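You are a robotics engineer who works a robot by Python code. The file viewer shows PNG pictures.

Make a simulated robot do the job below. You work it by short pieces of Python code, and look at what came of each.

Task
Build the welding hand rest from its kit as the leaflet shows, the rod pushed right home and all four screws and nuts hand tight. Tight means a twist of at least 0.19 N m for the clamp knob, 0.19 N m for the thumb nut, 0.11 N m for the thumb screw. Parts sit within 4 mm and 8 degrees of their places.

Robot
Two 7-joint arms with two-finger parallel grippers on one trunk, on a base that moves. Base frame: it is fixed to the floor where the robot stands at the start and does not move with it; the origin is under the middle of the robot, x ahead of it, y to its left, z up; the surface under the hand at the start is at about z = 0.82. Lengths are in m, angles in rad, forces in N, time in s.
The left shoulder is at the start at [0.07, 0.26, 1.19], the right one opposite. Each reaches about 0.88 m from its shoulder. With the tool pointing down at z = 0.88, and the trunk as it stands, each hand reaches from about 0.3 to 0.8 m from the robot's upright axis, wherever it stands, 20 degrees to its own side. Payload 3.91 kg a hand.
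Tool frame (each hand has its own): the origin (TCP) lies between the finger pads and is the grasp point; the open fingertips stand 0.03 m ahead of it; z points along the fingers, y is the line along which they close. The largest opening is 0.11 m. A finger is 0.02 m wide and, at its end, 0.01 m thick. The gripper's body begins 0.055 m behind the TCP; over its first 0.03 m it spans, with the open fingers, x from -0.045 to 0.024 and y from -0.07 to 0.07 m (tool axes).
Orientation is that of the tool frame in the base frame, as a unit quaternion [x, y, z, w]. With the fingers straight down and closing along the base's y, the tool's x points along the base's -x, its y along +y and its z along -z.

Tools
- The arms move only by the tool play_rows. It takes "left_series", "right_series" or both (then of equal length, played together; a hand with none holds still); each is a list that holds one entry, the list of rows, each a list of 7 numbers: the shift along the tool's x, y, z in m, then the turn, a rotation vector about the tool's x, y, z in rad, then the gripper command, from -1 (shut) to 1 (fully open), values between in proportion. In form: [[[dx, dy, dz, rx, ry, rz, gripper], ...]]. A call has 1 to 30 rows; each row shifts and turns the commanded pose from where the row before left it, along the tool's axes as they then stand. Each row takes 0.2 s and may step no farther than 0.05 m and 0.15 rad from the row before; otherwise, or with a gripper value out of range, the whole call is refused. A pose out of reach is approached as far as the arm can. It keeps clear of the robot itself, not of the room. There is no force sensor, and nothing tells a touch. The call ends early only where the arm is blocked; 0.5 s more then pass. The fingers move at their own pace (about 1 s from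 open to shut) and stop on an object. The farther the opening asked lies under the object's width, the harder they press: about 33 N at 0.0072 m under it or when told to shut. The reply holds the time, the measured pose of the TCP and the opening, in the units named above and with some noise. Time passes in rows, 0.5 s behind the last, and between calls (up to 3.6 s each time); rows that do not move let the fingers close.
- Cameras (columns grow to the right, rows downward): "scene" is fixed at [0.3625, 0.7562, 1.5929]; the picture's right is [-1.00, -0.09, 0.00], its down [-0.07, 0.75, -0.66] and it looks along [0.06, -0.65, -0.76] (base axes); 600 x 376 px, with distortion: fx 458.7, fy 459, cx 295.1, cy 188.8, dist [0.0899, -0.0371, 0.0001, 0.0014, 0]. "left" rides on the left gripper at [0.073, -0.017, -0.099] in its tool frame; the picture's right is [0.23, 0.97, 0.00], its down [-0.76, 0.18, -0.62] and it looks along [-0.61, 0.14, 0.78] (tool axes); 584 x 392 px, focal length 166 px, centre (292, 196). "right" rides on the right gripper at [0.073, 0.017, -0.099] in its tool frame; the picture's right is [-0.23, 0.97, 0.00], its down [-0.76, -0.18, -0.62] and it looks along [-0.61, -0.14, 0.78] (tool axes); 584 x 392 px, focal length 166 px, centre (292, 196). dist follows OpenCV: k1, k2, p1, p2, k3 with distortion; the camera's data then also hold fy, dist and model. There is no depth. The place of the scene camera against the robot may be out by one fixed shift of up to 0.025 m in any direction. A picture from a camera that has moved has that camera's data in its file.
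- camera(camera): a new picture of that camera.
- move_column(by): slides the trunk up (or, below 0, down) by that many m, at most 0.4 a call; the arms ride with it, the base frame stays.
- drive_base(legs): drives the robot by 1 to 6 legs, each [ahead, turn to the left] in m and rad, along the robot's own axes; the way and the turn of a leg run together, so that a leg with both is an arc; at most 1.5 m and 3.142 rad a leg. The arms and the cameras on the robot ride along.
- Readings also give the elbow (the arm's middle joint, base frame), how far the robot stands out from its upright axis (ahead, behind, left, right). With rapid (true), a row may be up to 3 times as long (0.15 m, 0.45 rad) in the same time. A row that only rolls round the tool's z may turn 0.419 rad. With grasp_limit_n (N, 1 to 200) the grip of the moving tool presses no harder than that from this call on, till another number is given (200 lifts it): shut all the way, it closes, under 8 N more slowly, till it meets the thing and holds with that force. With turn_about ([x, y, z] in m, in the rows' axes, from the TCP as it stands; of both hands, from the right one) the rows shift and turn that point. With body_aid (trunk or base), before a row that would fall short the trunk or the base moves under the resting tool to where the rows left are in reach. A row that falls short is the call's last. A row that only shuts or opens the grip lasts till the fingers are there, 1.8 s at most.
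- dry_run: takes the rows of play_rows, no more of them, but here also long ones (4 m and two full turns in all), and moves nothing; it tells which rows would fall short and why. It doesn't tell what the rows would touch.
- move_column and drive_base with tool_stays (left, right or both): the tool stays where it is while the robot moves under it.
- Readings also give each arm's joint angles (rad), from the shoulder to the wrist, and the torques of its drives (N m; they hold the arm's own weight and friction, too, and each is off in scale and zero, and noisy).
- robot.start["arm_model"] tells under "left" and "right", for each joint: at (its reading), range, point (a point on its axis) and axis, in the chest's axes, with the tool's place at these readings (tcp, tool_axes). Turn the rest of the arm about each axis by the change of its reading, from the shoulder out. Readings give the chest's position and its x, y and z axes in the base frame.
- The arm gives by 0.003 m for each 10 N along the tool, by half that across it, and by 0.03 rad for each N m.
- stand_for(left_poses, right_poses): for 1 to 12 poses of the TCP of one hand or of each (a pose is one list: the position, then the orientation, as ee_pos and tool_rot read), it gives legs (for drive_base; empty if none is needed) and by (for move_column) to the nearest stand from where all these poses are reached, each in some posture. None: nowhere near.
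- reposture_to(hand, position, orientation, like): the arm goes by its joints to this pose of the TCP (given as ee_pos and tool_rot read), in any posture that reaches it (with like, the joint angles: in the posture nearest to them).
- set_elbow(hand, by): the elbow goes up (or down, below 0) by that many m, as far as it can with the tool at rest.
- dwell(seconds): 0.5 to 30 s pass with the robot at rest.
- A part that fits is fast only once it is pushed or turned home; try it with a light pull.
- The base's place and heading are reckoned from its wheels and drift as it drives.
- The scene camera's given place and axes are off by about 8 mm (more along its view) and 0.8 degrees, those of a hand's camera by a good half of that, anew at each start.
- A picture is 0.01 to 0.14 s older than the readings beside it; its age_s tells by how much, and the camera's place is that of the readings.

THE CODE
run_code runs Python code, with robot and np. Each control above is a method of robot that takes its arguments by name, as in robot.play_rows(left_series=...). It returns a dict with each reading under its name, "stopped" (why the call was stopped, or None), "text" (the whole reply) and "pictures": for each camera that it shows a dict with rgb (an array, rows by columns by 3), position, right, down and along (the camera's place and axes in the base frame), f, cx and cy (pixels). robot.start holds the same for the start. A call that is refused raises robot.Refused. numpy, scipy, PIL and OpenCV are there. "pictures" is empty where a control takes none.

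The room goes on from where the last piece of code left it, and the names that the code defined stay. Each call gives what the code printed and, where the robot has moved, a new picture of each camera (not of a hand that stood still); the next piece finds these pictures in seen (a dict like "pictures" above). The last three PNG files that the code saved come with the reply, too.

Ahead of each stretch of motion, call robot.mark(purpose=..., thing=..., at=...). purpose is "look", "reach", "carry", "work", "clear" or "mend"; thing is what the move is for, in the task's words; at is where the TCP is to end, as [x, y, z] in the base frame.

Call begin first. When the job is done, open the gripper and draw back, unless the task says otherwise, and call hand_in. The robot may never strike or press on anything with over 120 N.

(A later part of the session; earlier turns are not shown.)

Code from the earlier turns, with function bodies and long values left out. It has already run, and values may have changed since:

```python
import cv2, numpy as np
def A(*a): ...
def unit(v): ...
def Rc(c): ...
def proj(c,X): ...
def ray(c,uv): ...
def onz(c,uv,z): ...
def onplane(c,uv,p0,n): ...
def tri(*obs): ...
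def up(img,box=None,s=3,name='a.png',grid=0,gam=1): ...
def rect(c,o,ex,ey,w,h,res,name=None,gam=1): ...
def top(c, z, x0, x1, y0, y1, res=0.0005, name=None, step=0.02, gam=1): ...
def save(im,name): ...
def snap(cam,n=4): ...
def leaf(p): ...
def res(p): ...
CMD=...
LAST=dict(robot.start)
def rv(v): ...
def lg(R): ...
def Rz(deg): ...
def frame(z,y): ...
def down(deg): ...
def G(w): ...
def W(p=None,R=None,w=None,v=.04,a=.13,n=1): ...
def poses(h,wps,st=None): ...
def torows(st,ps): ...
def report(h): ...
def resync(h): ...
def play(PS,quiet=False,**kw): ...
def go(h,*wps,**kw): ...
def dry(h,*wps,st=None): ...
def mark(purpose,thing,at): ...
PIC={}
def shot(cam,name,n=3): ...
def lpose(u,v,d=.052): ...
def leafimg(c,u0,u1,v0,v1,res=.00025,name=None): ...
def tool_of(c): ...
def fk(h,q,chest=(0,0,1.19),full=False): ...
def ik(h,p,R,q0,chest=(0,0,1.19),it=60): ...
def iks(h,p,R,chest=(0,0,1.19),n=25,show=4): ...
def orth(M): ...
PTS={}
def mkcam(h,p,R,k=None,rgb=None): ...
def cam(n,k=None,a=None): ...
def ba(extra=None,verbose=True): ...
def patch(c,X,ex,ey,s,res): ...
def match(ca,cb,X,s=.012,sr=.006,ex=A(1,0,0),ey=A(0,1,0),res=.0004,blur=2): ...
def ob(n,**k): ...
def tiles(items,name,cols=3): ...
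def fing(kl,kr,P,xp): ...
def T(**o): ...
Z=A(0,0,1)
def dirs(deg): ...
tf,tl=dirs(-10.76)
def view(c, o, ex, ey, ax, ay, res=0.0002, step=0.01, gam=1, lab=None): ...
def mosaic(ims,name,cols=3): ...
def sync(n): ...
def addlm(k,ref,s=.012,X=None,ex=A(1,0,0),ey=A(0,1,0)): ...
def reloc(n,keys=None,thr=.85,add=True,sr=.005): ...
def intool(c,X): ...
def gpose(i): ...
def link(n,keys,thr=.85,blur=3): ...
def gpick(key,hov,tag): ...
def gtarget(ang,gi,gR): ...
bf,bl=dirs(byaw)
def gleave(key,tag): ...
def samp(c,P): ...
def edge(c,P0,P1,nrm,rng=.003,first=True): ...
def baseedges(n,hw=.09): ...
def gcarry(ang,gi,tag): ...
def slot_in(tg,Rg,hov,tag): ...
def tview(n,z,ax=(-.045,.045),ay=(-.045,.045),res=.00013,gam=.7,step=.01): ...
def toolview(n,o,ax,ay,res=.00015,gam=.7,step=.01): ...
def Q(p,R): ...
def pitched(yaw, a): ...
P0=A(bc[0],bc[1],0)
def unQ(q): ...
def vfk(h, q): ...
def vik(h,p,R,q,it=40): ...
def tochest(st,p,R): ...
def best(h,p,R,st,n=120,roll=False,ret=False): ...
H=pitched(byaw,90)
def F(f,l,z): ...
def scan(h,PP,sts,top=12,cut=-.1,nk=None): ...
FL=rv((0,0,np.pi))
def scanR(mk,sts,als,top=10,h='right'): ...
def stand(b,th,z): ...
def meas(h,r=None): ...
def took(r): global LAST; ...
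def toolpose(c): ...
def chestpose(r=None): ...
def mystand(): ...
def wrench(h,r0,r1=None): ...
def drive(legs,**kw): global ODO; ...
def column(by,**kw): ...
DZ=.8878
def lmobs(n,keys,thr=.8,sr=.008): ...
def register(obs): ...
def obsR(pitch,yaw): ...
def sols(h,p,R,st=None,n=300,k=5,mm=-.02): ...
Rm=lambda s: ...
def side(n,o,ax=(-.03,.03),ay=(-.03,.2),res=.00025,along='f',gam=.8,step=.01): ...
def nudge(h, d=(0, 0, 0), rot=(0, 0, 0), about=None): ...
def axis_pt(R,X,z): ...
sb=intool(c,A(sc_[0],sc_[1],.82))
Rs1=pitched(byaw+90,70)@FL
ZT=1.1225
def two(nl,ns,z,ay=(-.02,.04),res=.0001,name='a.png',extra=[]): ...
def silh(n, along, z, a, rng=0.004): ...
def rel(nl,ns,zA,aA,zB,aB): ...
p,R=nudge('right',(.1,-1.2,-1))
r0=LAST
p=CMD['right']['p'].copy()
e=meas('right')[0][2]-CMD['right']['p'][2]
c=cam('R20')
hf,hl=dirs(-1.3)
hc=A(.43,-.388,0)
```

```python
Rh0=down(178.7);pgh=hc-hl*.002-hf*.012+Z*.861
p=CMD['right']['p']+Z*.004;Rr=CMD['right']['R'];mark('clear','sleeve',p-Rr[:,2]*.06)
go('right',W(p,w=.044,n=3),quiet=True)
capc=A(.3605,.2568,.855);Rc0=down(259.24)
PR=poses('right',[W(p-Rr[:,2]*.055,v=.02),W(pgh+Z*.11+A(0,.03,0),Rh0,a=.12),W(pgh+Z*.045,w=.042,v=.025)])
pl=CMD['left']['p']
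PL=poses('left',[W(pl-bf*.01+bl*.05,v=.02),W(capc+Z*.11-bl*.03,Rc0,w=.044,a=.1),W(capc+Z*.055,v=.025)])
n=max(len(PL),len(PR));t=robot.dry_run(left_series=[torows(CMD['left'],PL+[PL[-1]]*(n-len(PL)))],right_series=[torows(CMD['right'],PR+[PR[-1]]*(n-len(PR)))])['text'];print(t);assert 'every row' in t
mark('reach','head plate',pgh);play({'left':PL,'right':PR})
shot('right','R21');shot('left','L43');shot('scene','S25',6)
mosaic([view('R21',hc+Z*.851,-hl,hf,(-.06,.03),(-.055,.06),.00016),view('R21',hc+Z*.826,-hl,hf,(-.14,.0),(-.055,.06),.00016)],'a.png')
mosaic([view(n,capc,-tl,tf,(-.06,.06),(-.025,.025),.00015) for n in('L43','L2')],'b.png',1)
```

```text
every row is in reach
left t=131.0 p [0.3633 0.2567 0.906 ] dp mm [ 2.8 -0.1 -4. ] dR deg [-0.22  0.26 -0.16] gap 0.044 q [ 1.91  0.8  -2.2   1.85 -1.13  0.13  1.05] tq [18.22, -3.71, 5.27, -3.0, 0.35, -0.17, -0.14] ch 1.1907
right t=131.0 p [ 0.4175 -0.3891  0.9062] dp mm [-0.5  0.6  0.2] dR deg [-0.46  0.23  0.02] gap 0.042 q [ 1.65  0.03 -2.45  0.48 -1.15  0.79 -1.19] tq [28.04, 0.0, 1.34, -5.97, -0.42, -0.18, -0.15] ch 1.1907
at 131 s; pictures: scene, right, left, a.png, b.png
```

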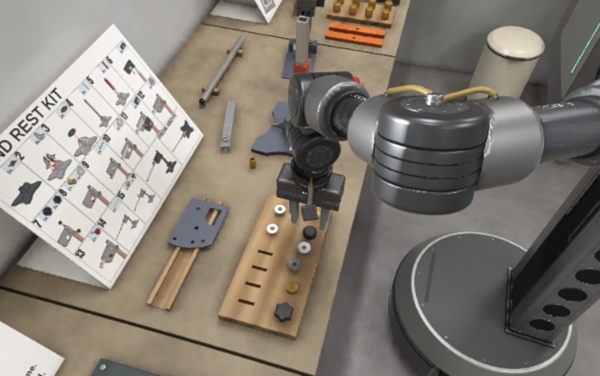

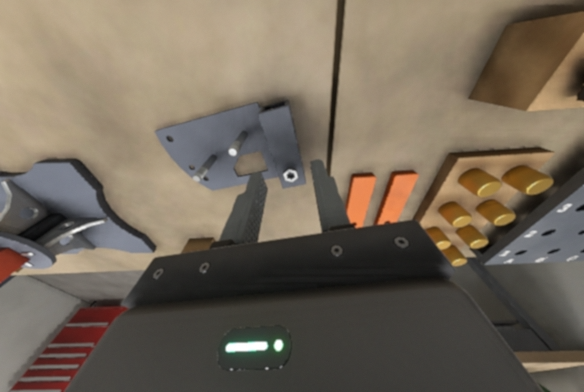

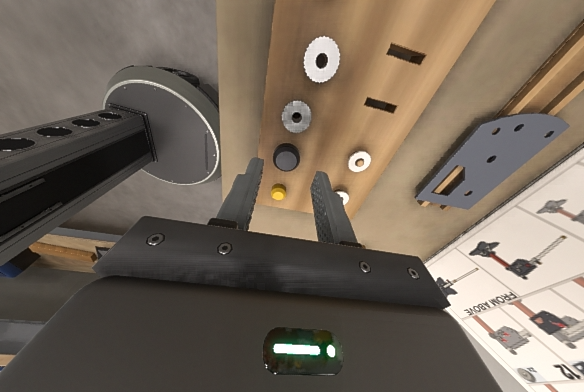

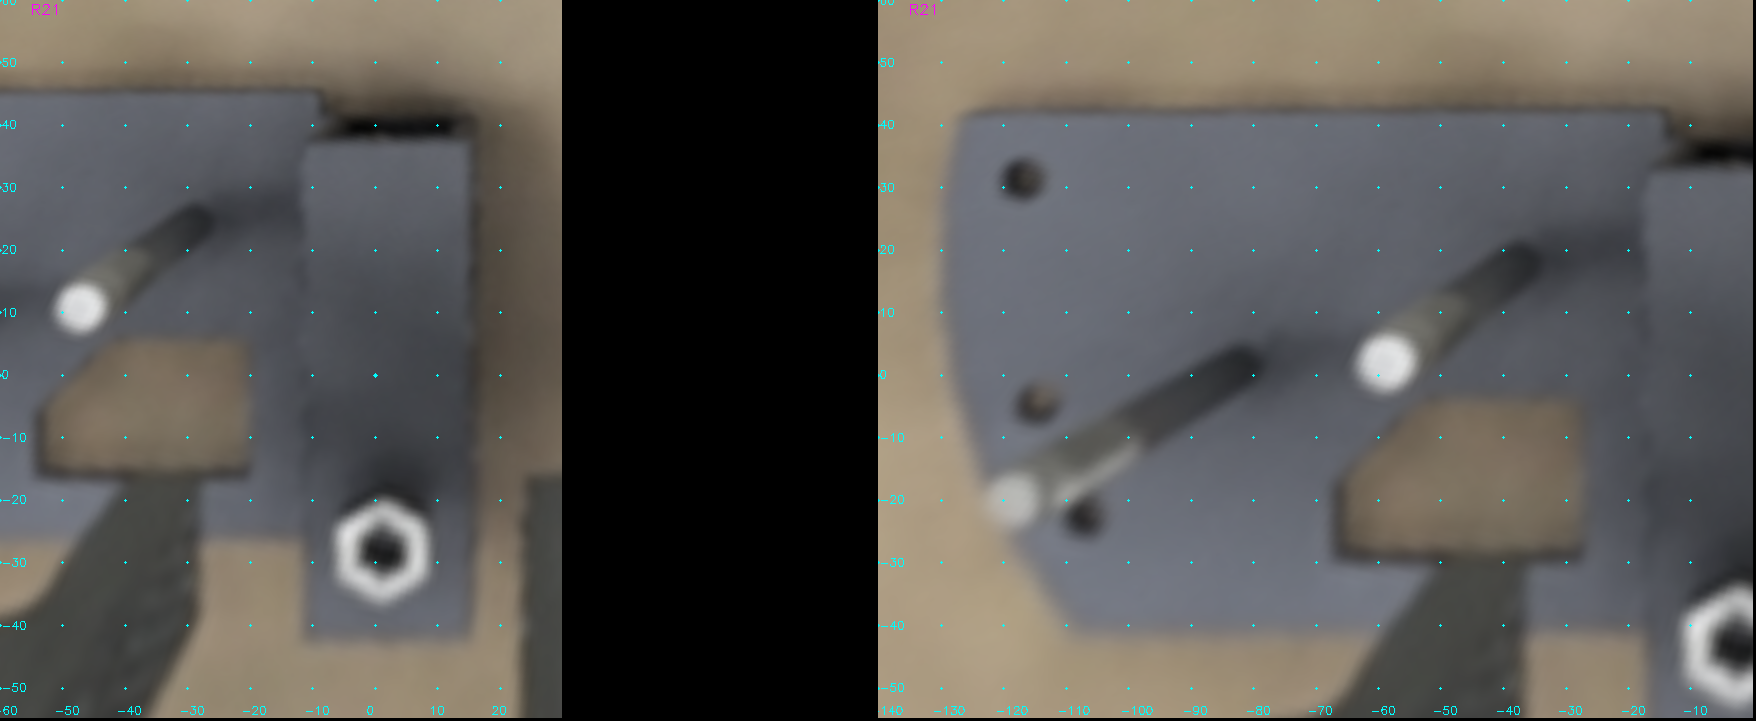

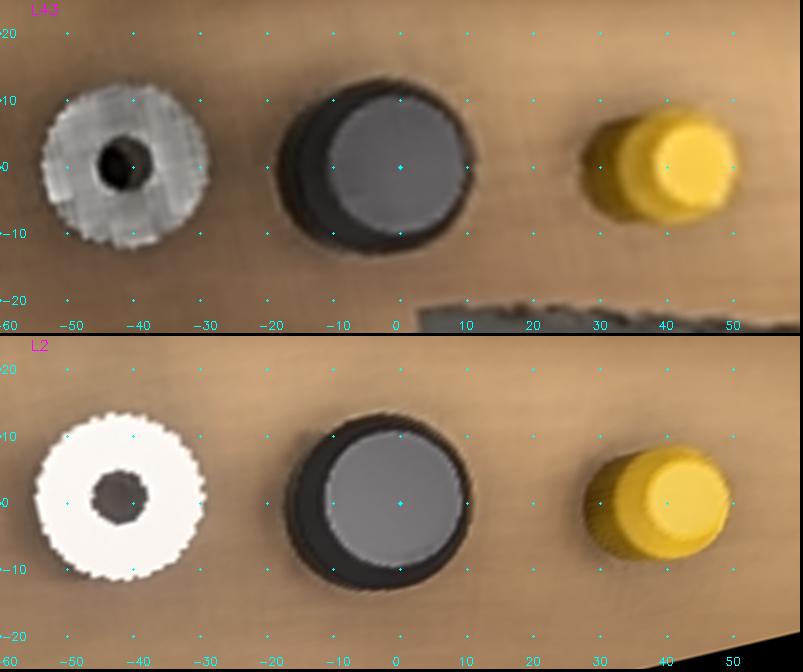

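```python
def dwell(s=.5,hs=('left','right')):
    took(robot.dwell(seconds=s))
    for h in hs:report(h)
dwell(.5);dwell(1.0)
shot('left','L44');shot('right','R22')
print(np.abs(PIC['L44']['rgb']-PIC['L43']['rgb']).mean())
for a,b,X in(('L43','L44',PTS['N2']),('L43','L44',PTS['W2']),('R21','R22',hc+Z*.857-hf*.025)):
    ca=cam(a);cb=dict(ca,rgb=PIC[b]['rgb']);Y,s=match(ca,cb,X,.014,.004);print(np.round((Y-X)*1e3,2),s)
```

```text
left t=131.5 p [0.3633 0.2569 0.9059] dp mm [ 2.8  0.1 -4.1] dR deg [-0.22  0.26 -0.16] gap 0.044 q [ 1.91  0.8  -2.2   1.85 -1.13  0.13  1.05] tq [18.7, -2.96, 5.85, -3.44, 0.38, -0.18, -0.16] ch 1.1906
right t=131.5 p [ 0.4175 -0.3886  0.9063] dp mm [-0.5  1.1  0.3] dR deg [-0.34  0.23  0.02] gap 0.042 q [ 1.65  0.03 -2.44  0.48 -1.15  0.78 -1.19] tq [28.14, 0.38, 1.1, -6.12, -0.38, -0.16, -0.18] ch 1.1906
left t=132.5 p [0.3634 0.2571 0.9056] dp mm [ 2.9  0.3 -4.4] dR deg [-0.22  0.26 -0.16] gap 0.044 q [ 1.91  0.8  -2.21  1.85 -1.13  0.13  1.05] tq [18.43, -3.01, 5.73, -2.53, 0.41, -0.26, -0.14] ch 1.1906
right t=132.5 p [ 0.4179 -0.3895  0.9059] dp mm [-0.1  0.3 -0.1] dR deg [-0.34  0.12  0.02] gap 0.042 q [ 1.65  0.03 -2.44  0.48 -1.15  0.78 -1.19] tq [28.04, 0.26, 0.98, -6.02, -0.39, -0.18, -0.14] ch 1.1906
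3.0531707
[-0.02 -0.34  0.  ] 0.9986550211906433
[ 0.06 -0.51  0.  ] 0.994934618473053
[ 0.17 -0.64  0.  ] 0.9816383123397827
at 133 s; pictures: scene
```

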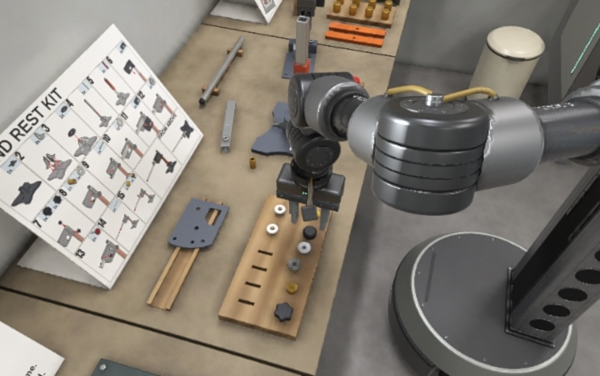

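```python
sync('L43');sync('R21')
pgh=hc-hl*.0022-hf*.012+Z*.861;capc=capc+tl*.0003+tf*.0004;pgc=A(capc[0],capc[1],.8715)
PR=poses('right',[W(pgh+Z*.025,Rh0,v=.012),W(pgh,v=.009)]);PL=poses('left',[W(pgc+Z*.02,Rc0,w=.04,n=2),W(pgc,n=3)])
play({'left':PL,'right':PR},quiet=True)
play({'left':poses('left',[W(w=.012)]),'right':poses('right',[W(w=0)])})
shot('right','R23');shot('left','L45')
mosaic([tview('R23',.009,(-.05,.03),(-.045,.06),.00016),tview('L45',.0165,(-.025,.025),(-.025,.025),.0001,step=.005)],'a.png')
for n in('R23','L45'):print(cam(n)['p'])
```

```text
sync left [ 2.9 -0.7 -2.4] [-0.24  0.2  -0.17]
sync right [-0.2 -0.1 -0.2] [-0.38  0.2   0.03]
left t=134.7 p [0.3592 0.2584 0.8718] dp mm [-1.8  1.4  0.3] dR deg [ 0.23 -0.1  -0.23] gap 0.0264 q [ 1.79  0.81 -2.14  1.82 -1.14  0.04  1.03] tq [18.45, -2.15, 5.34, -2.62, 0.46, -0.26, -0.2] ch 1.1927
right t=134.7 p [ 0.4186 -0.391   0.8612] dp mm [ 0.6 -1.   0.2] dR deg [ 0.11 -0.23  0.13] gap 0.0266 q [ 1.56  0.02 -2.48  0.43 -1.06  0.79 -1.15] tq [27.67, 0.04, 1.41, -5.67, -0.18, -0.38, -0.11] ch 1.1927
[ 0.4197 -0.3905  0.8612]
[0.3604 0.2588 0.872 ]
at 135 s; pictures: scene, right, left, a.png
```

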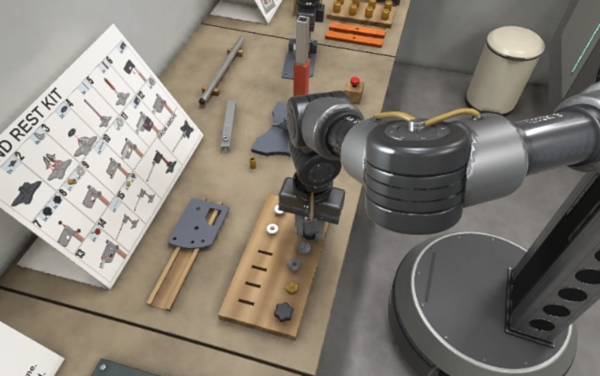

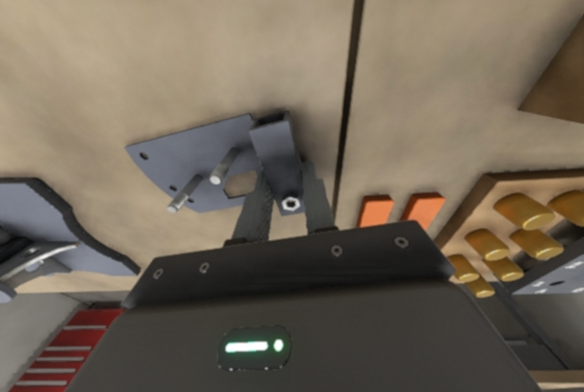

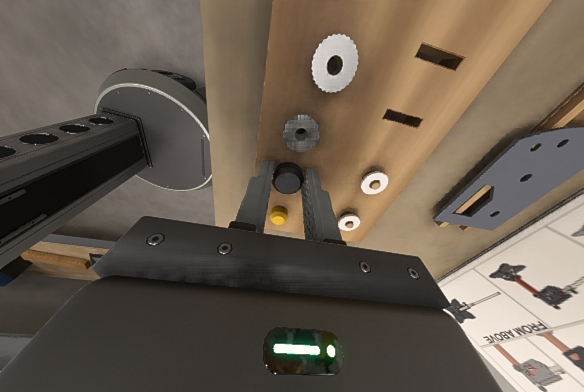

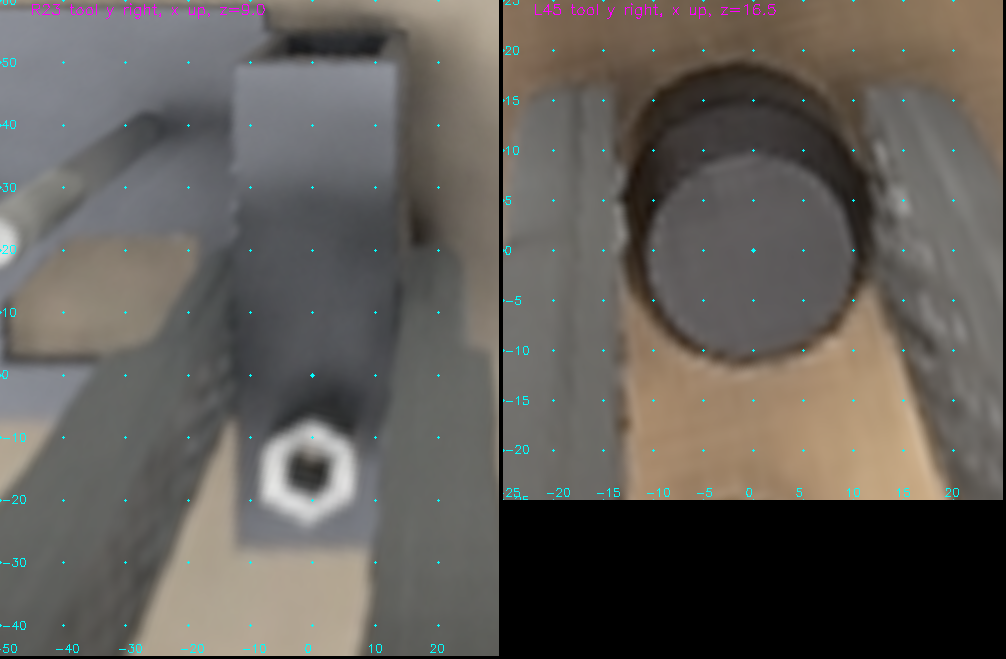

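```python
hb=A(-.0307,0,.0254);Hh=H@FL;ph=F(0,0,ZT+.013)-Hh@hb
mark('carry','head plate',ph)
play({'left':poses('left',[W(CMD['left']['p']+Z*.025,v=.008)]),'right':poses('right',[W(CMD['right']['p']+Z*.025,v=.008)])})
shot('right','R24');shot('left','L46')
column(.17)
p0=CMD['right']['p'].copy();R0_=CMD['right']['R']
wp=[W(ph+Z*.0-bl*.24-bf*.0,R0_@rv(.6*lg(R0_.T@Hh)),a=.1),W(ph+Z*.018-bl*.16,R0_@rv(.9*lg(R0_.T@Hh)),a=.1),W(ph+Z*.018-bl*.02,Hh),W(ph+Z*.012,v=.012),W(ph,v=.006)]
dry('right',*wp,W(ph-Z*.11))
mosaic([tview('R24',.012,(-.05,.03),(-.045,.06),.0002),tview('L46',.03,(-.025,.025),(-.025,.025),.0001,step=.005)],'a.png')
```

```text
left t=135.9 p [0.3588 0.258  0.8977] dp mm [-2.2  1.   1.2] dR deg [ 0.23 -0.1  -0.23] gap 0.0264 q [ 1.84  0.82 -2.12  1.85 -1.18  0.08  1.04] tq [19.08, -3.23, 5.81, -2.96, 0.46, -0.2, -0.23] ch 1.1927
right t=135.9 p [ 0.4181 -0.3895  0.8863] dp mm [0.1 0.5 0.3] dR deg [-0.12 -0.11  0.13] gap 0.0266 q [ 1.61  0.03 -2.44  0.48 -1.11  0.77 -1.17] tq [30.81, 0.06, 1.39, -6.78, -0.26, 0.03, -0.08] ch 1.1927
None (np.float64(-0.20638862593088536), np.float64(0.020884732000801955), np.float64(-13.622023349337852), np.float64(1.3603))
right hand would fall short: row 5, 6, 7, 8, 9 (row 5: joint 3, 5 at its end (1 is at the shoulder); short by 0.028 m and 0.175 rad; another posture of the arm reaches the last pose; with body_aid the robot looks for a place from which the rows are in reach)
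at 138 s; pictures: scene, right, left, a.png
```

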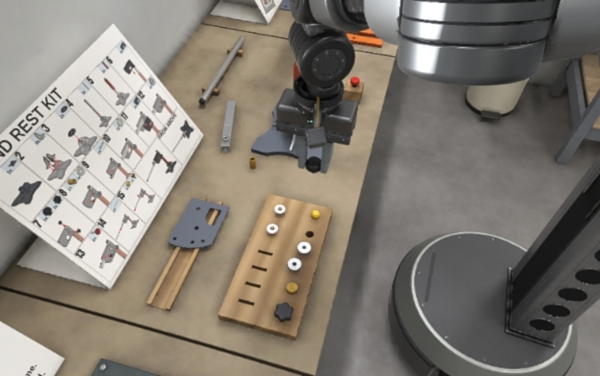

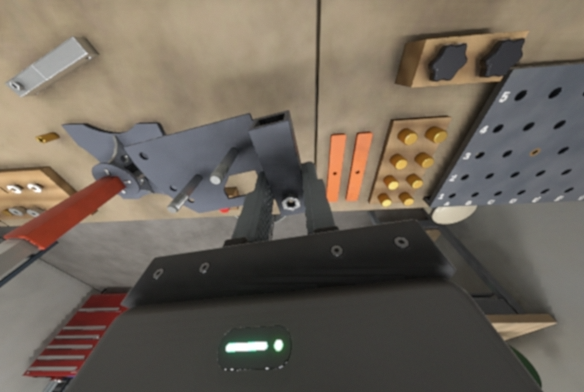

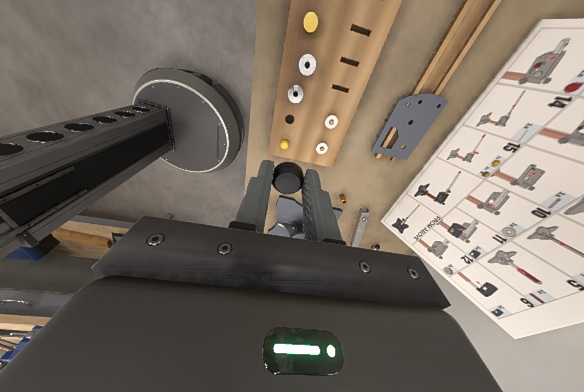

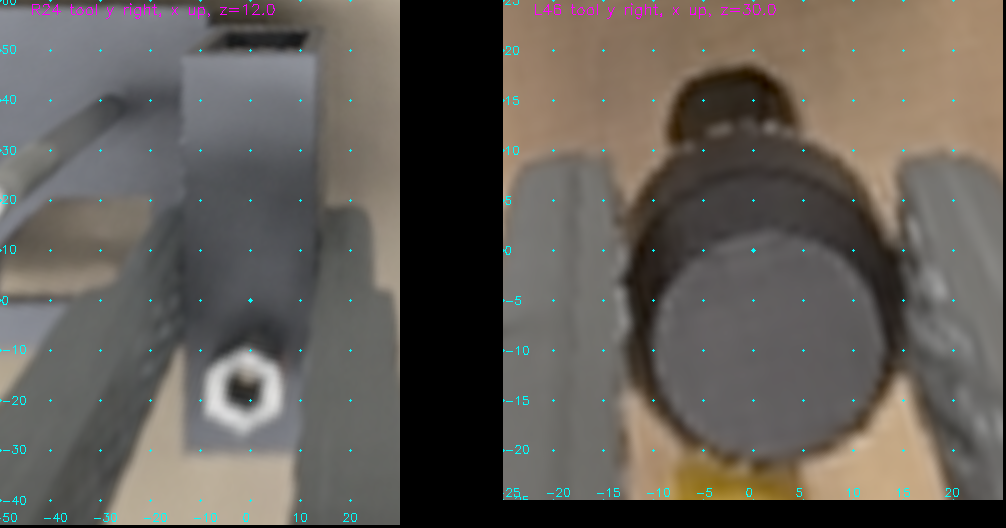

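```python
print(LAST['right_joint angles'],LAST['right_elbow'])
for k in wp[:3]+[W(ph,Hh),W(ph-Z*.11,Hh)]:
    print(np.round(k['p'],3));sols('right',k['p'],k['R'] if k['R'] is not None else Hh,k=5)
```

```text
[1.613, 0.035, -2.426, 0.475, -1.131, 0.763, -1.189] [0.1726, -0.33, 1.3547]
[ 0.323 -0.266  1.166]
  m 0.30 [ 0.46 -0.06 -0.15  2.17 -0.58 -1.71 -2.55] elbow z 1.04
  m 0.27 [ 0.56  0.25 -0.58  2.17  0.14 -1.7  -2.73] elbow z 1.06
  m 0.10 [ 0.8   0.43 -1.05  2.16  0.78 -1.72 -2.9 ] elbow z 1.12
  m 0.07 [ 1.78  0.39 -1.9   2.14 -1.39 -0.91  0.11] elbow z 1.42
  m 0.35 [ 1.98  0.28 -2.22  2.15 -1.11 -0.87  0.17] elbow z 1.49
  m 0.09 [ 2.13  0.13 -2.48  2.16 -0.84 -0.84  0.23] elbow z 1.54
[ 0.342 -0.189  1.184]
  m 0.17 [ 0.32 -0.23 -0.67  2.07  1.07 -0.77  2.38] elbow z 1.02
  m 0.07 [ 1.    0.26 -1.09  2.05 -1.39 -1.82 -0.68] elbow z 1.17
  m 0.26 [ 1.33  0.37 -1.63  2.09 -0.66 -1.75 -0.89] elbow z 1.27
  m 0.28 [ 1.6   0.31 -2.1   2.1   0.03 -1.73 -1.12] elbow z 1.36
  m 0.02 [ 1.8   0.1  -2.54  2.09  0.75 -1.75 -1.36] elbow z 1.42
[ 0.376 -0.053  1.184]
  m -0.02 [ 0.33 -0.42 -0.87  1.67  1.04 -0.36  2.61] elbow z 1.05
  m 0.04 [ 0.6  -0.26 -1.22  1.61  1.42 -0.58  2.79] elbow z 1.07
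  m 0.14 [ 1.37 -0.05 -1.75  1.72 -0.69 -1.87 -0.71] elbow z 1.28
  m 0.17 [ 1.53 -0.08 -2.06  1.75 -0.   -1.84 -1.08] elbow z 1.33
  m 0.17 [ 1.55 -0.09 -2.13  1.75  0.14 -1.84 -1.15] elbow z 1.34
  m 0.02 [ 1.68 -0.29 -2.55  1.67  1.08 -1.92 -1.64] elbow z 1.38
[ 0.38  -0.033  1.166]
  m -0.02 [ 0.36 -0.42 -0.92  1.57  1.08 -0.32  2.7 ] elbow z 1.05
  m 0.01 [ 0.64 -0.27 -1.31  1.49  1.46 -0.6   2.9 ] elbow z 1.08
  m 0.16 [ 1.36 -0.11 -1.8   1.63 -0.69 -1.85 -0.67] elbow z 1.28
  m 0.19 [ 1.49 -0.14 -2.09  1.66  0.01 -1.82 -1.07] elbow z 1.32
  m 0.18 [ 1.52 -0.15 -2.16  1.66  0.17 -1.82 -1.16] elbow z 1.32
  m 0.05 [ 1.61 -0.32 -2.52  1.57  1.05 -1.9  -1.67] elbow z 1.35
[ 0.38  -0.033  1.056]
  m 0.02 [ 0.28 -0.36 -0.91  1.31  0.98 -0.12  2.99] elbow z 1.03
  m 0.05 [ 0.62 -0.23 -1.54  1.17  1.42 -0.6  -2.93] elbow z 1.07
  m 0.14 [ 1.25 -0.26 -2.03  1.31 -0.99 -1.78 -0.15] elbow z 1.23
  m 0.17 [ 1.32 -0.23 -2.19  1.41 -0.41 -1.76 -0.57] elbow z 1.25
  m -0.01 [ 1.35 -0.32 -2.57  1.35  0.79 -1.77 -1.41] elbow z 1.26
  m 0.13 [ 1.36 -0.27 -2.42  1.41  0.33 -1.76 -1.08] elbow z 1.26
at 138 s; pictures: none, as the robot has not moved
```

```python
def wfk(h,q,st=None):
    st=st or mystand();p,R,P,_=vfk(h,np.atleast_2d(q));Rs=Rz(st[2]);o=A(st[0],st[1],st[3]);return p@Rs.T+o,Rs@R,P@Rs.T+o
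def near(h,p,R,q0,st=None):
    st=st or mystand();pc,Rc_=tochest(st,p,R);q,e,P=vik(h,pc,Rc_,np.atleast_2d(np.array(q0,float)),60);return q[0],e[0]
def jpath(h,p1,R1,like,w=None,q0=None,st0=None,v=.04,a=.12,lift=0):
    # waypoints along a straight line in joint space, ends pinned to the commanded and the wanted pose
    st0=st0 or CMD[h];q0=near(h,st0['p'],st0['R'],LAST[h+'_joint angles'] if q0 is None else q0)[0];q1,e=near(h,p1,R1,like)
    if e>1e-3:print('IK miss',e)
    s=np.linspace(0,1,201);p,R,P=wfk(h,q0+s[:,None]*(q1-q0));p=p+Z*(lift*np.sin(np.pi*s))[:,None]
    d=np.r_[0,np.cumsum([max(np.linalg.norm(p[i+1]-p[i])/v,np.linalg.norm(lg(R[i].T@R[i+1]))/a) for i in range(200)])]
    n=int(np.ceil(d[-1]));idx=[int(np.searchsorted(d,d[-1]*k/n-1e-9)) for k in range(1,n)]
    return [W(p[i],orth(R[i]),w,v=.049,a=.149) for i in idx]+[W(p1,R1,w,v=.049,a=.149)],q1
def dryx(h,wps,st=None):
    ps=poses(h,wps,st)
    if len(ps)>30:
        k=int(np.ceil(len(ps)/29));ps=ps[k-1:-1:k]+[ps[-1]]
    t=robot.dry_run(**{h+'_series':[torows(CMD[h],ps)]})['text'];print(len(ps),t);return 'every row' in t
def flz(X): return np.round(np.array([bf,bl,Z])@(np.array(X)-P0),3)
p1=ph+Z*.018-bl*.17
j,q1=jpath('right',p1,Hh,[1.5,.25,-2.05,2.05,-.1,-1.8,-1.05]);print(q1)
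for k in j[::2]:print(flz(k['p']),flz(k['p']+k['R']@A(0,-.135,.037)),np.round(k['R'][:,2],2))
wp=j+[W(ph+Z*.018-bl*.02,Hh),W(ph+Z*.012,v=.012),W(ph,v=.006)]
dryx('right',wp+[W(ph-Z*.11)])
```

```text
[ 1.6753  0.2174 -2.2472  2.0734 -0.1836 -1.8463 -0.7353]
[ 0.105 -0.34   1.042] [ 0.069 -0.214  0.992] [ 0.04 -0.1  -0.99]
[ 0.121 -0.332  1.021] [ 0.081 -0.219  0.95 ] [ 0.18 -0.24 -0.95]
[ 0.134 -0.307  1.012] [ 0.097 -0.202  0.927] [ 0.37 -0.3  -0.88]
[ 0.137 -0.267  1.016] [ 0.11  -0.165  0.925] [ 0.58 -0.29 -0.76]
[ 0.126 -0.225  1.034] [ 0.112 -0.117  0.946] [ 0.75 -0.24 -0.61]
[ 0.101 -0.189  1.063] [ 0.101 -0.071  0.988] [ 0.87 -0.18 -0.45]
[ 0.066 -0.165  1.101] [ 0.078 -0.037  1.046] [ 0.95 -0.15 -0.28]
[ 0.022 -0.159  1.143] [ 0.046 -0.024  1.115] [ 0.98 -0.17 -0.12]
[-0.025 -0.17   1.184] [ 0.012 -0.035  1.184] [ 0.97 -0.24 -0.  ]
28 every row is in reach
at 138 s; pictures: scene
```

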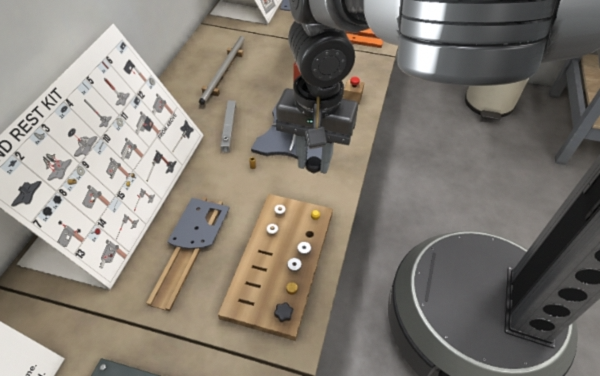

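```python
p1=ph+Z*.02-bl*.2
j,q1=jpath('right',p1,Hh,[1.5,.25,-2.05,2.05,-.1,-1.8,-1.05],lift=.05,a=.1)
print([flz(k['p']+k['R']@A(-.03,-.135,.037)) for k in j[-6:]])
wp=j+[W(ph+Z*.018-bl*.02,Hh),W(ph+Z*.012,v=.012),W(ph,v=.006)]
assert dryx('right',wp+[W(ph-Z*.11)])
go('right',*wp)
shot('right','R25');shot('scene','S26',6);shot('left','L47')
def toolside(n,zt,ax,ay,res=.0001,gam=.7): return tview(n,zt,ax,ay,res,gam,.005)
mosaic([toolside('R25',.012,(-.025,.025),(-.06,0)),toolside('R25',.0154,(-.025,.025),(-.06,0)),side('S26',F(0,.01,ZT),(-.03,.03),(-.03,.03),.0001,'l',step=.005)],'a.png')
c=cam('R25');print(flz(c['p']+c['R']@hb)*1e3,np.degrees(lg(c['R']@Hh.T)))
```

```text
[array([ 0.076, -0.082,  1.048]), array([ 0.066, -0.072,  1.067]), array([ 0.053, -0.064,  1.09 ]), array([ 0.041, -0.06 ,  1.111]), array([ 0.026, -0.061,  1.135]), array([ 0.012, -0.065,  1.156])]
16 every row is in reach
right t=145.0 p [ 0.3815 -0.0327  1.1679] dp mm [1.1 0.7 1.7] dR deg [ 0.09  0.07 -0.27] gap 0.0266 q [ 1.44 -0.11 -1.95  1.66 -0.31 -1.83 -0.89] tq [24.21, -0.93, 8.79, -1.15, 0.66, -1.52, 0.07] ch 1.3588
[   1.    1. 1137.] [ 0.1222  0.0694 -0.3141]
at 145 s; pictures: scene, right, a.png
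```

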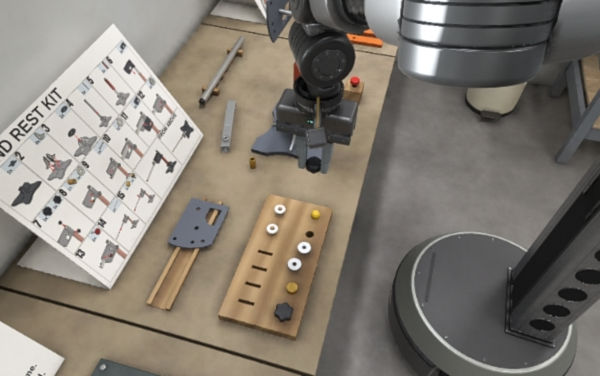

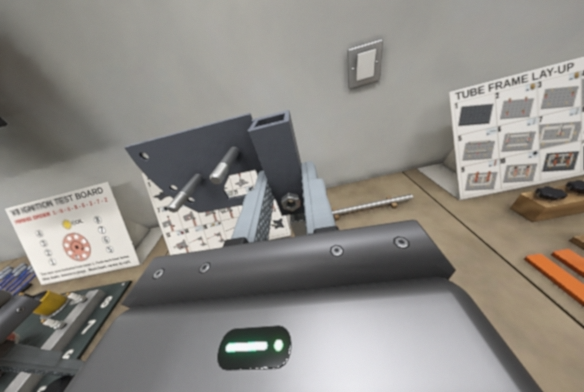

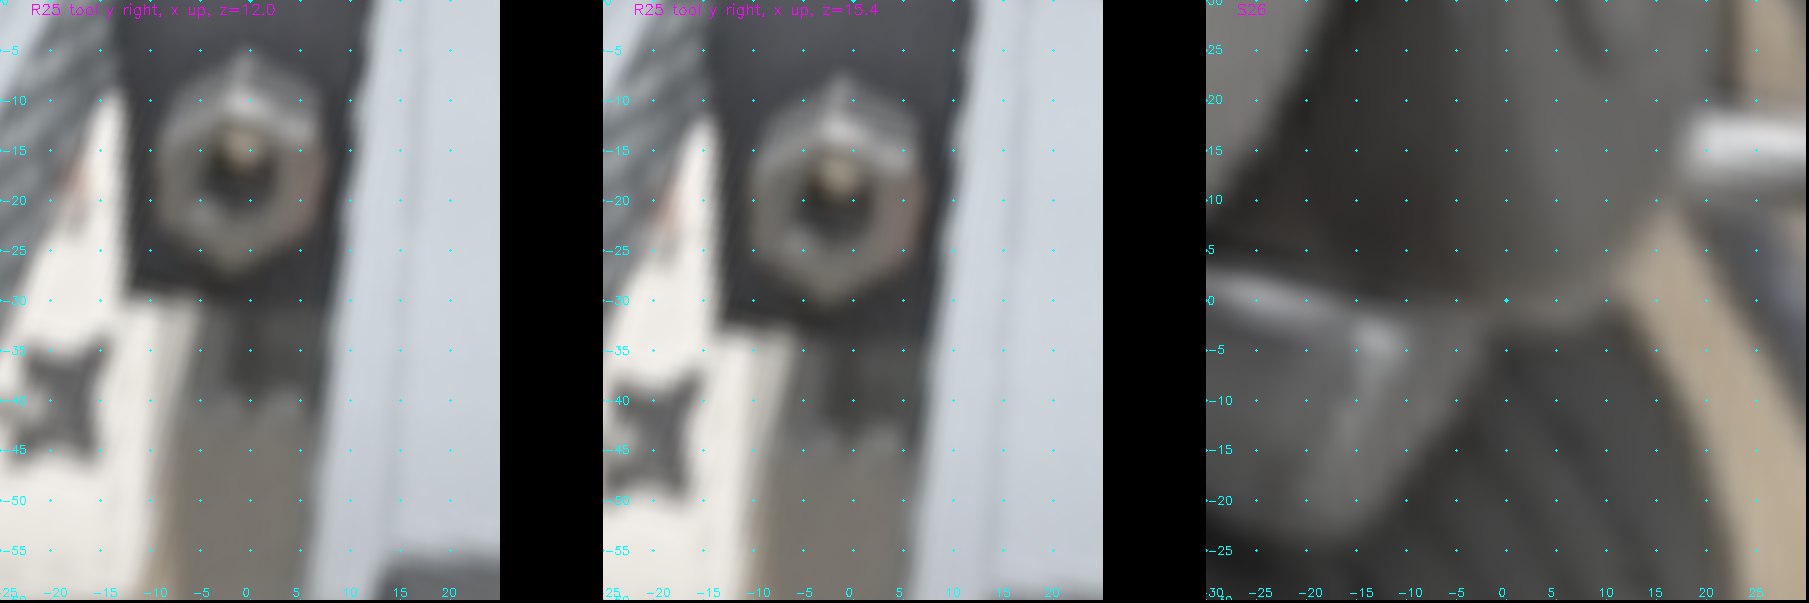

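```python
def overlay(n,lines,box,s=10,gam=.7,grid=10):
    c=cam(n) if isinstance(n,str) else n;im=up(c['rgb'],box,s,None,grid,gam)
    for L,col in lines:
        uv=(proj(c,np.array(L))-box[:2]+.5)*s
        if np.isfinite(uv).all():cv2.polylines(im,[np.round(uv*16).astype(np.int32)],False,col,1,cv2.LINE_AA,4)
    return im
def prism(o,ex,ey,ez,a,h,col):
    cs=[o+ex*a*i+ey*a*j for i,j in((1,1),(1,-1),(-1,-1),(-1,1),(1,1))]
    return [(cs,col)]+[([x,x+ez*h],col) for x in cs[:4]]
shot('right','R25',10);c=cam('R25');R=c['R']
Ls=prism(F(0,0,ZT),bf,bl,-Z,.01,.05,(255,0,0))+prism(c['p']+R@hb,R[:,1],R[:,2],R[:,0],.0134,.08,(0,255,0))
mosaic([overlay('R25',Ls,(265,195,315,250),14,.6),overlay('R25',[],(265,195,315,250),14,.6)],'a.png')
mosaic([up(PIC[n]['rgb'],(120,100,320,220),4,None,10) for n in('R24','R25')],'b.png')
```

```text
at 145 s; pictures: a.png, b.png
```

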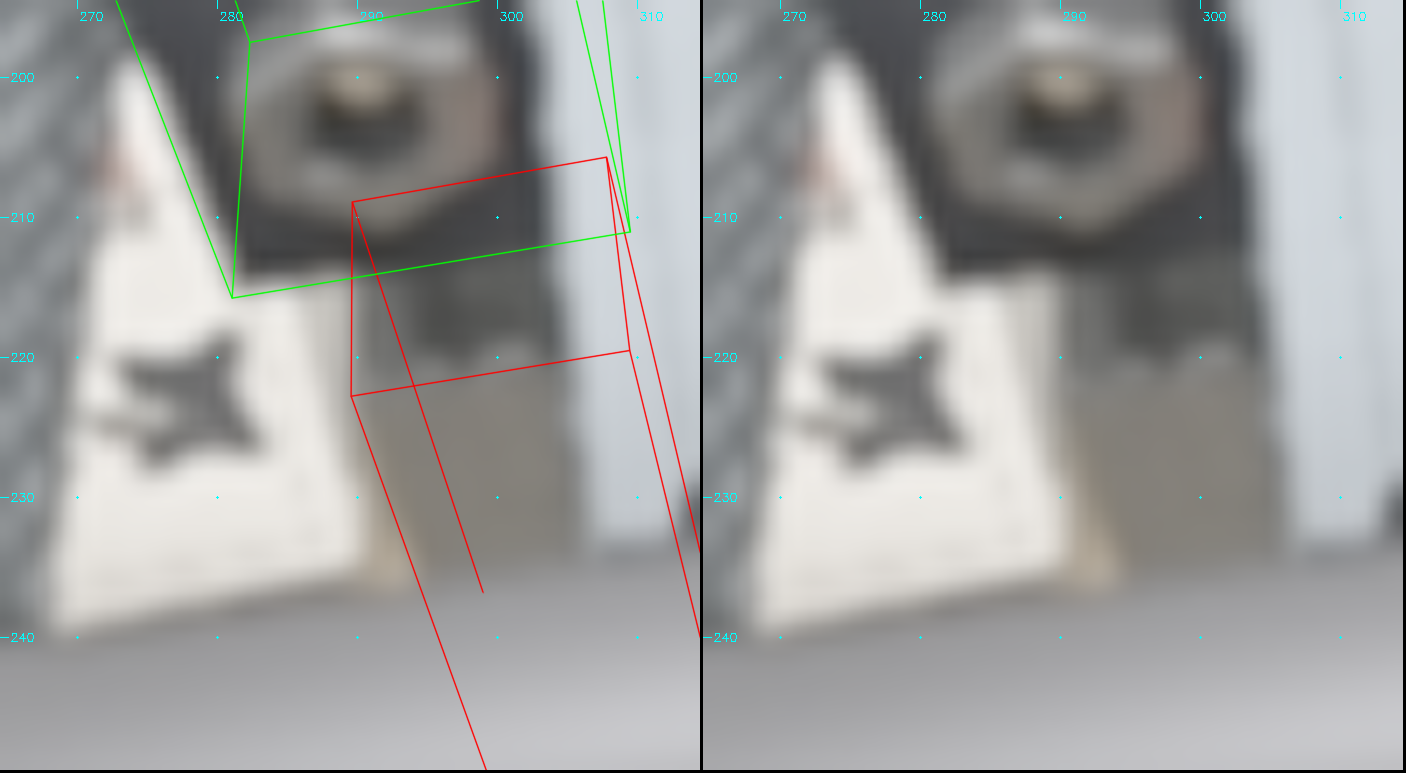

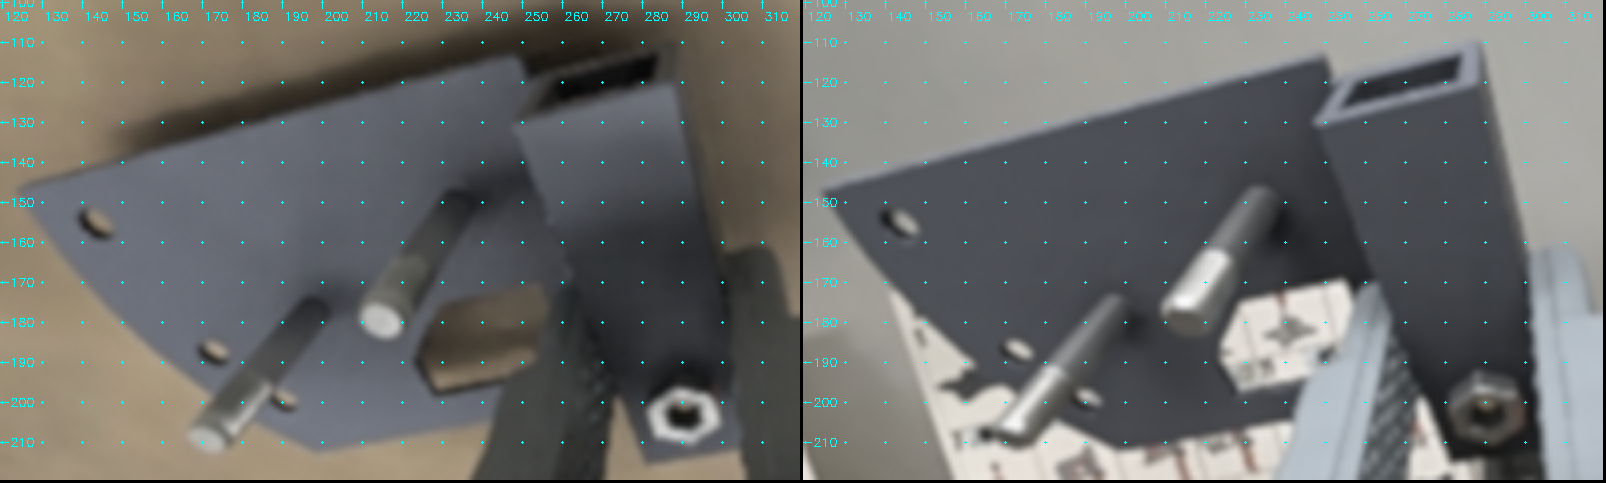

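```python
def flzmm(X): return np.round((np.array([bf,bl,Z])@(np.array(X)-P0))*1e3,1)
print(flzmm(c['p']+c['R']@hb))
p,R=nudge('right',(-.7,-.9,-11),(0,0,.2),hb);go('right',W(p,R,v=.004))
def headcheck(n):
    c=shot('right',n,6);c=cam(n);R=c['R'];print(flzmm(c['p']+R@hb),np.degrees(lg(R@Hh.T)))
    Ls=prism(F(0,0,ZT),bf,bl,-Z,.01,.05,(255,0,0))+prism(c['p']+R@hb,R[:,1],R[:,2],R[:,0],.0134,.08,(0,255,0))
    mosaic([overlay(n,Ls,(270,200,312,242),12,.6),overlay(n,[],(270,200,312,242),12,.6)],'a.png')
headcheck('R26')
```

```text
[   0.5    1.2 1136.7]
right t=146.0 p [ 0.3798 -0.0331  1.1568] dp mm [0.3 1.1 1.6] dR deg [ 0.07 -0.09 -0.47] gap 0.0266 q [ 1.43 -0.12 -1.97  1.64 -0.31 -1.83 -0.87] tq [23.92, -2.06, 9.0, -1.03, 0.7, -1.45, 0.08] ch 1.3588
[  -0.7   -0.4 1126. ] [ 0.0868 -0.1031 -0.2965]
at 146 s; pictures: scene, right, a.png
```

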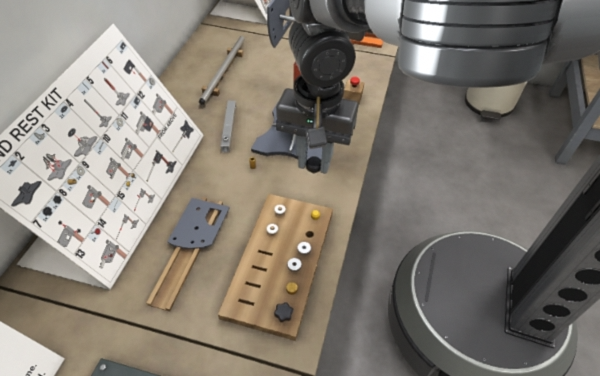

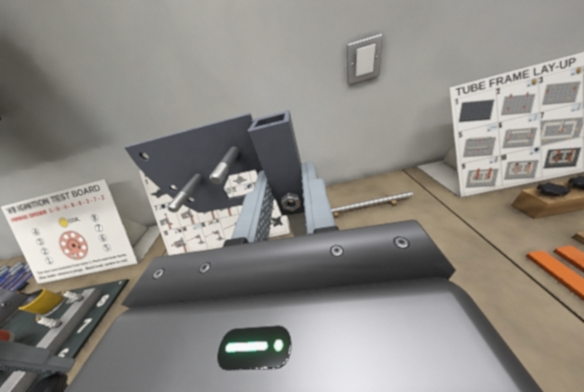

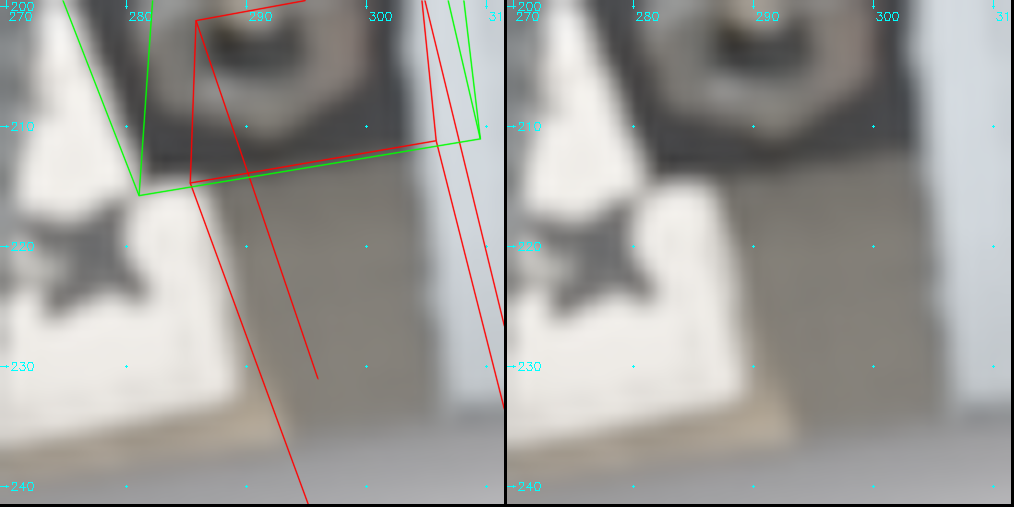

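```python
r0=LAST;z0=meas('right')[0][2]-CMD['right']['p'][2]
p,R=nudge('right',(.4,-.1,0));mark('work','head plate',F(0,0,1.029)-Hh@hb)
go('right',W(p-Z*.009,R,v=.002));F_=wrench('right',r0)
e=meas('right')[0][2]-CMD['right']['p'][2]-z0
headcheck('R27')
```

```text
right t=147.3 p [ 0.3797 -0.0337  1.1479] dp mm [-0.2  0.7  1.7] dR deg [ 0.07 -0.09 -0.47] gap 0.0266 q [ 1.43 -0.13 -2.    1.62 -0.31 -1.82 -0.84] tq [23.86, -2.54, 8.66, -1.31, 0.67, -1.52, 0.12] ch 1.3587
applied F(f,l,z) [-0.1  0.4 -0.5] M [ 0.03 -0.18 -0.08]
[  -0.4   -0.5 1117.3] [ 0.1293 -0.0531 -0.2516]
at 147 s; pictures: scene, right, a.png
```

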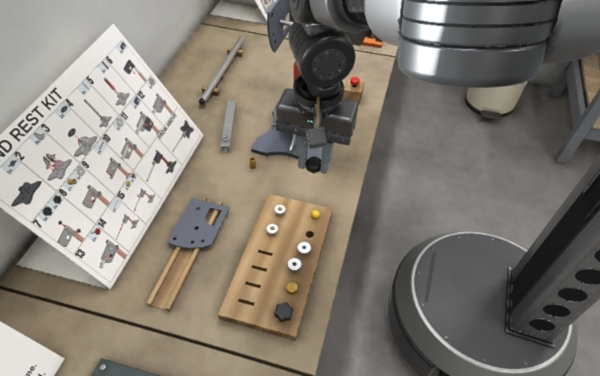

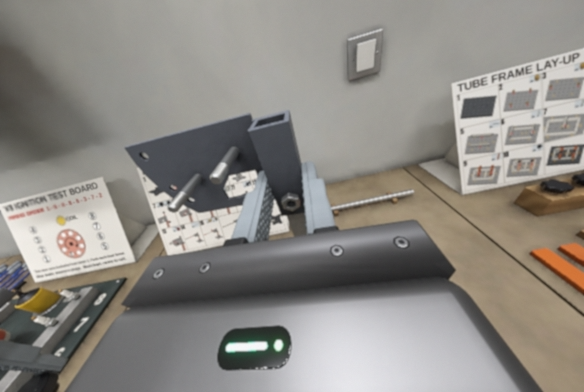

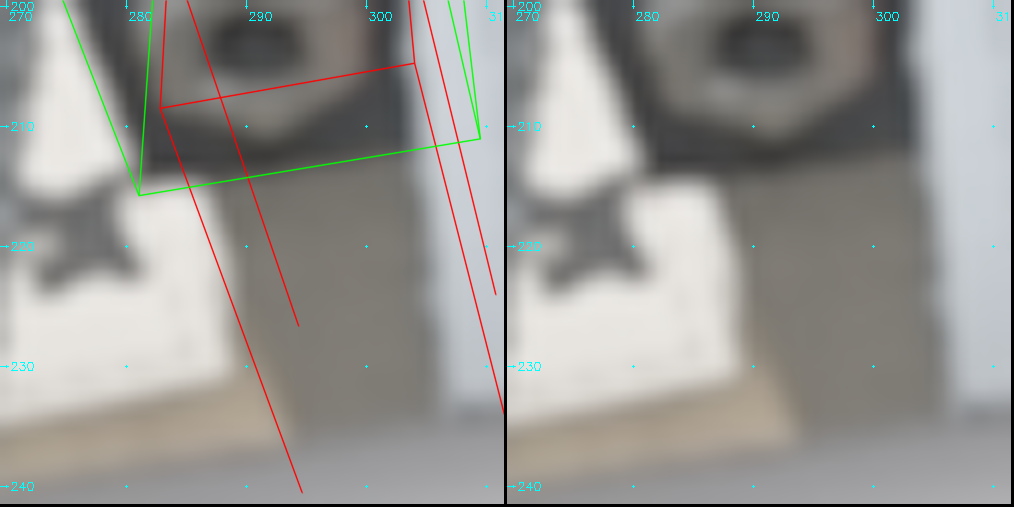

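```python
r0=LAST;p=CMD['right']['p'].copy()
go('right',W(p-Z*.015,v=.005),W(p-Z*.075,v=.012),W(p-Z*.085,v=.005));wrench('right',r0);r1=LAST
if meas('right')[0][2]-CMD['right']['p'][2]<.005:
    go('right',W(p-Z*.0935,v=.003));wrench('right',r1)
shot('right','R28',6);c=cam('R28');print(flzmm(c['p']+c['R']@hb))
mosaic([side('R28',F(-.0134,0,1.029),(-.14,.03),(-.03,.11),.0002)],'a.png')
```

```text
right t=149.7 p [ 0.3809 -0.0333  1.0637] dp mm [1.  1.1 2.5] dR deg [ 0.15 -0.1  -0.56] gap 0.0266 q [ 1.34 -0.22 -2.2   1.43 -0.28 -1.77 -0.67] tq [23.2, -2.23, 7.09, -0.82, 0.69, -1.79, 0.13] ch 1.3588
applied F(f,l,z) [-2.7 -2.7 -0.8] M [ 0.01 -0.18  0.13]
right t=150.6 p [ 0.3812 -0.0341  1.0586] dp mm [1.3 0.3 5.9] dR deg [ 0.02 -0.49 -0.65] gap 0.0266 q [ 1.33 -0.23 -2.22  1.41 -0.28 -1.76 -0.66] tq [18.1, -2.98, 4.46, -0.9, 0.4, -0.23, 0.2] ch 1.3589
applied F(f,l,z) [  1.4   2.6 -11.3] M [ 0.05 -0.45 -0.09]
[  -0.1   -0.3 1028.2]
at 151 s; pictures: scene, right, a.png
```

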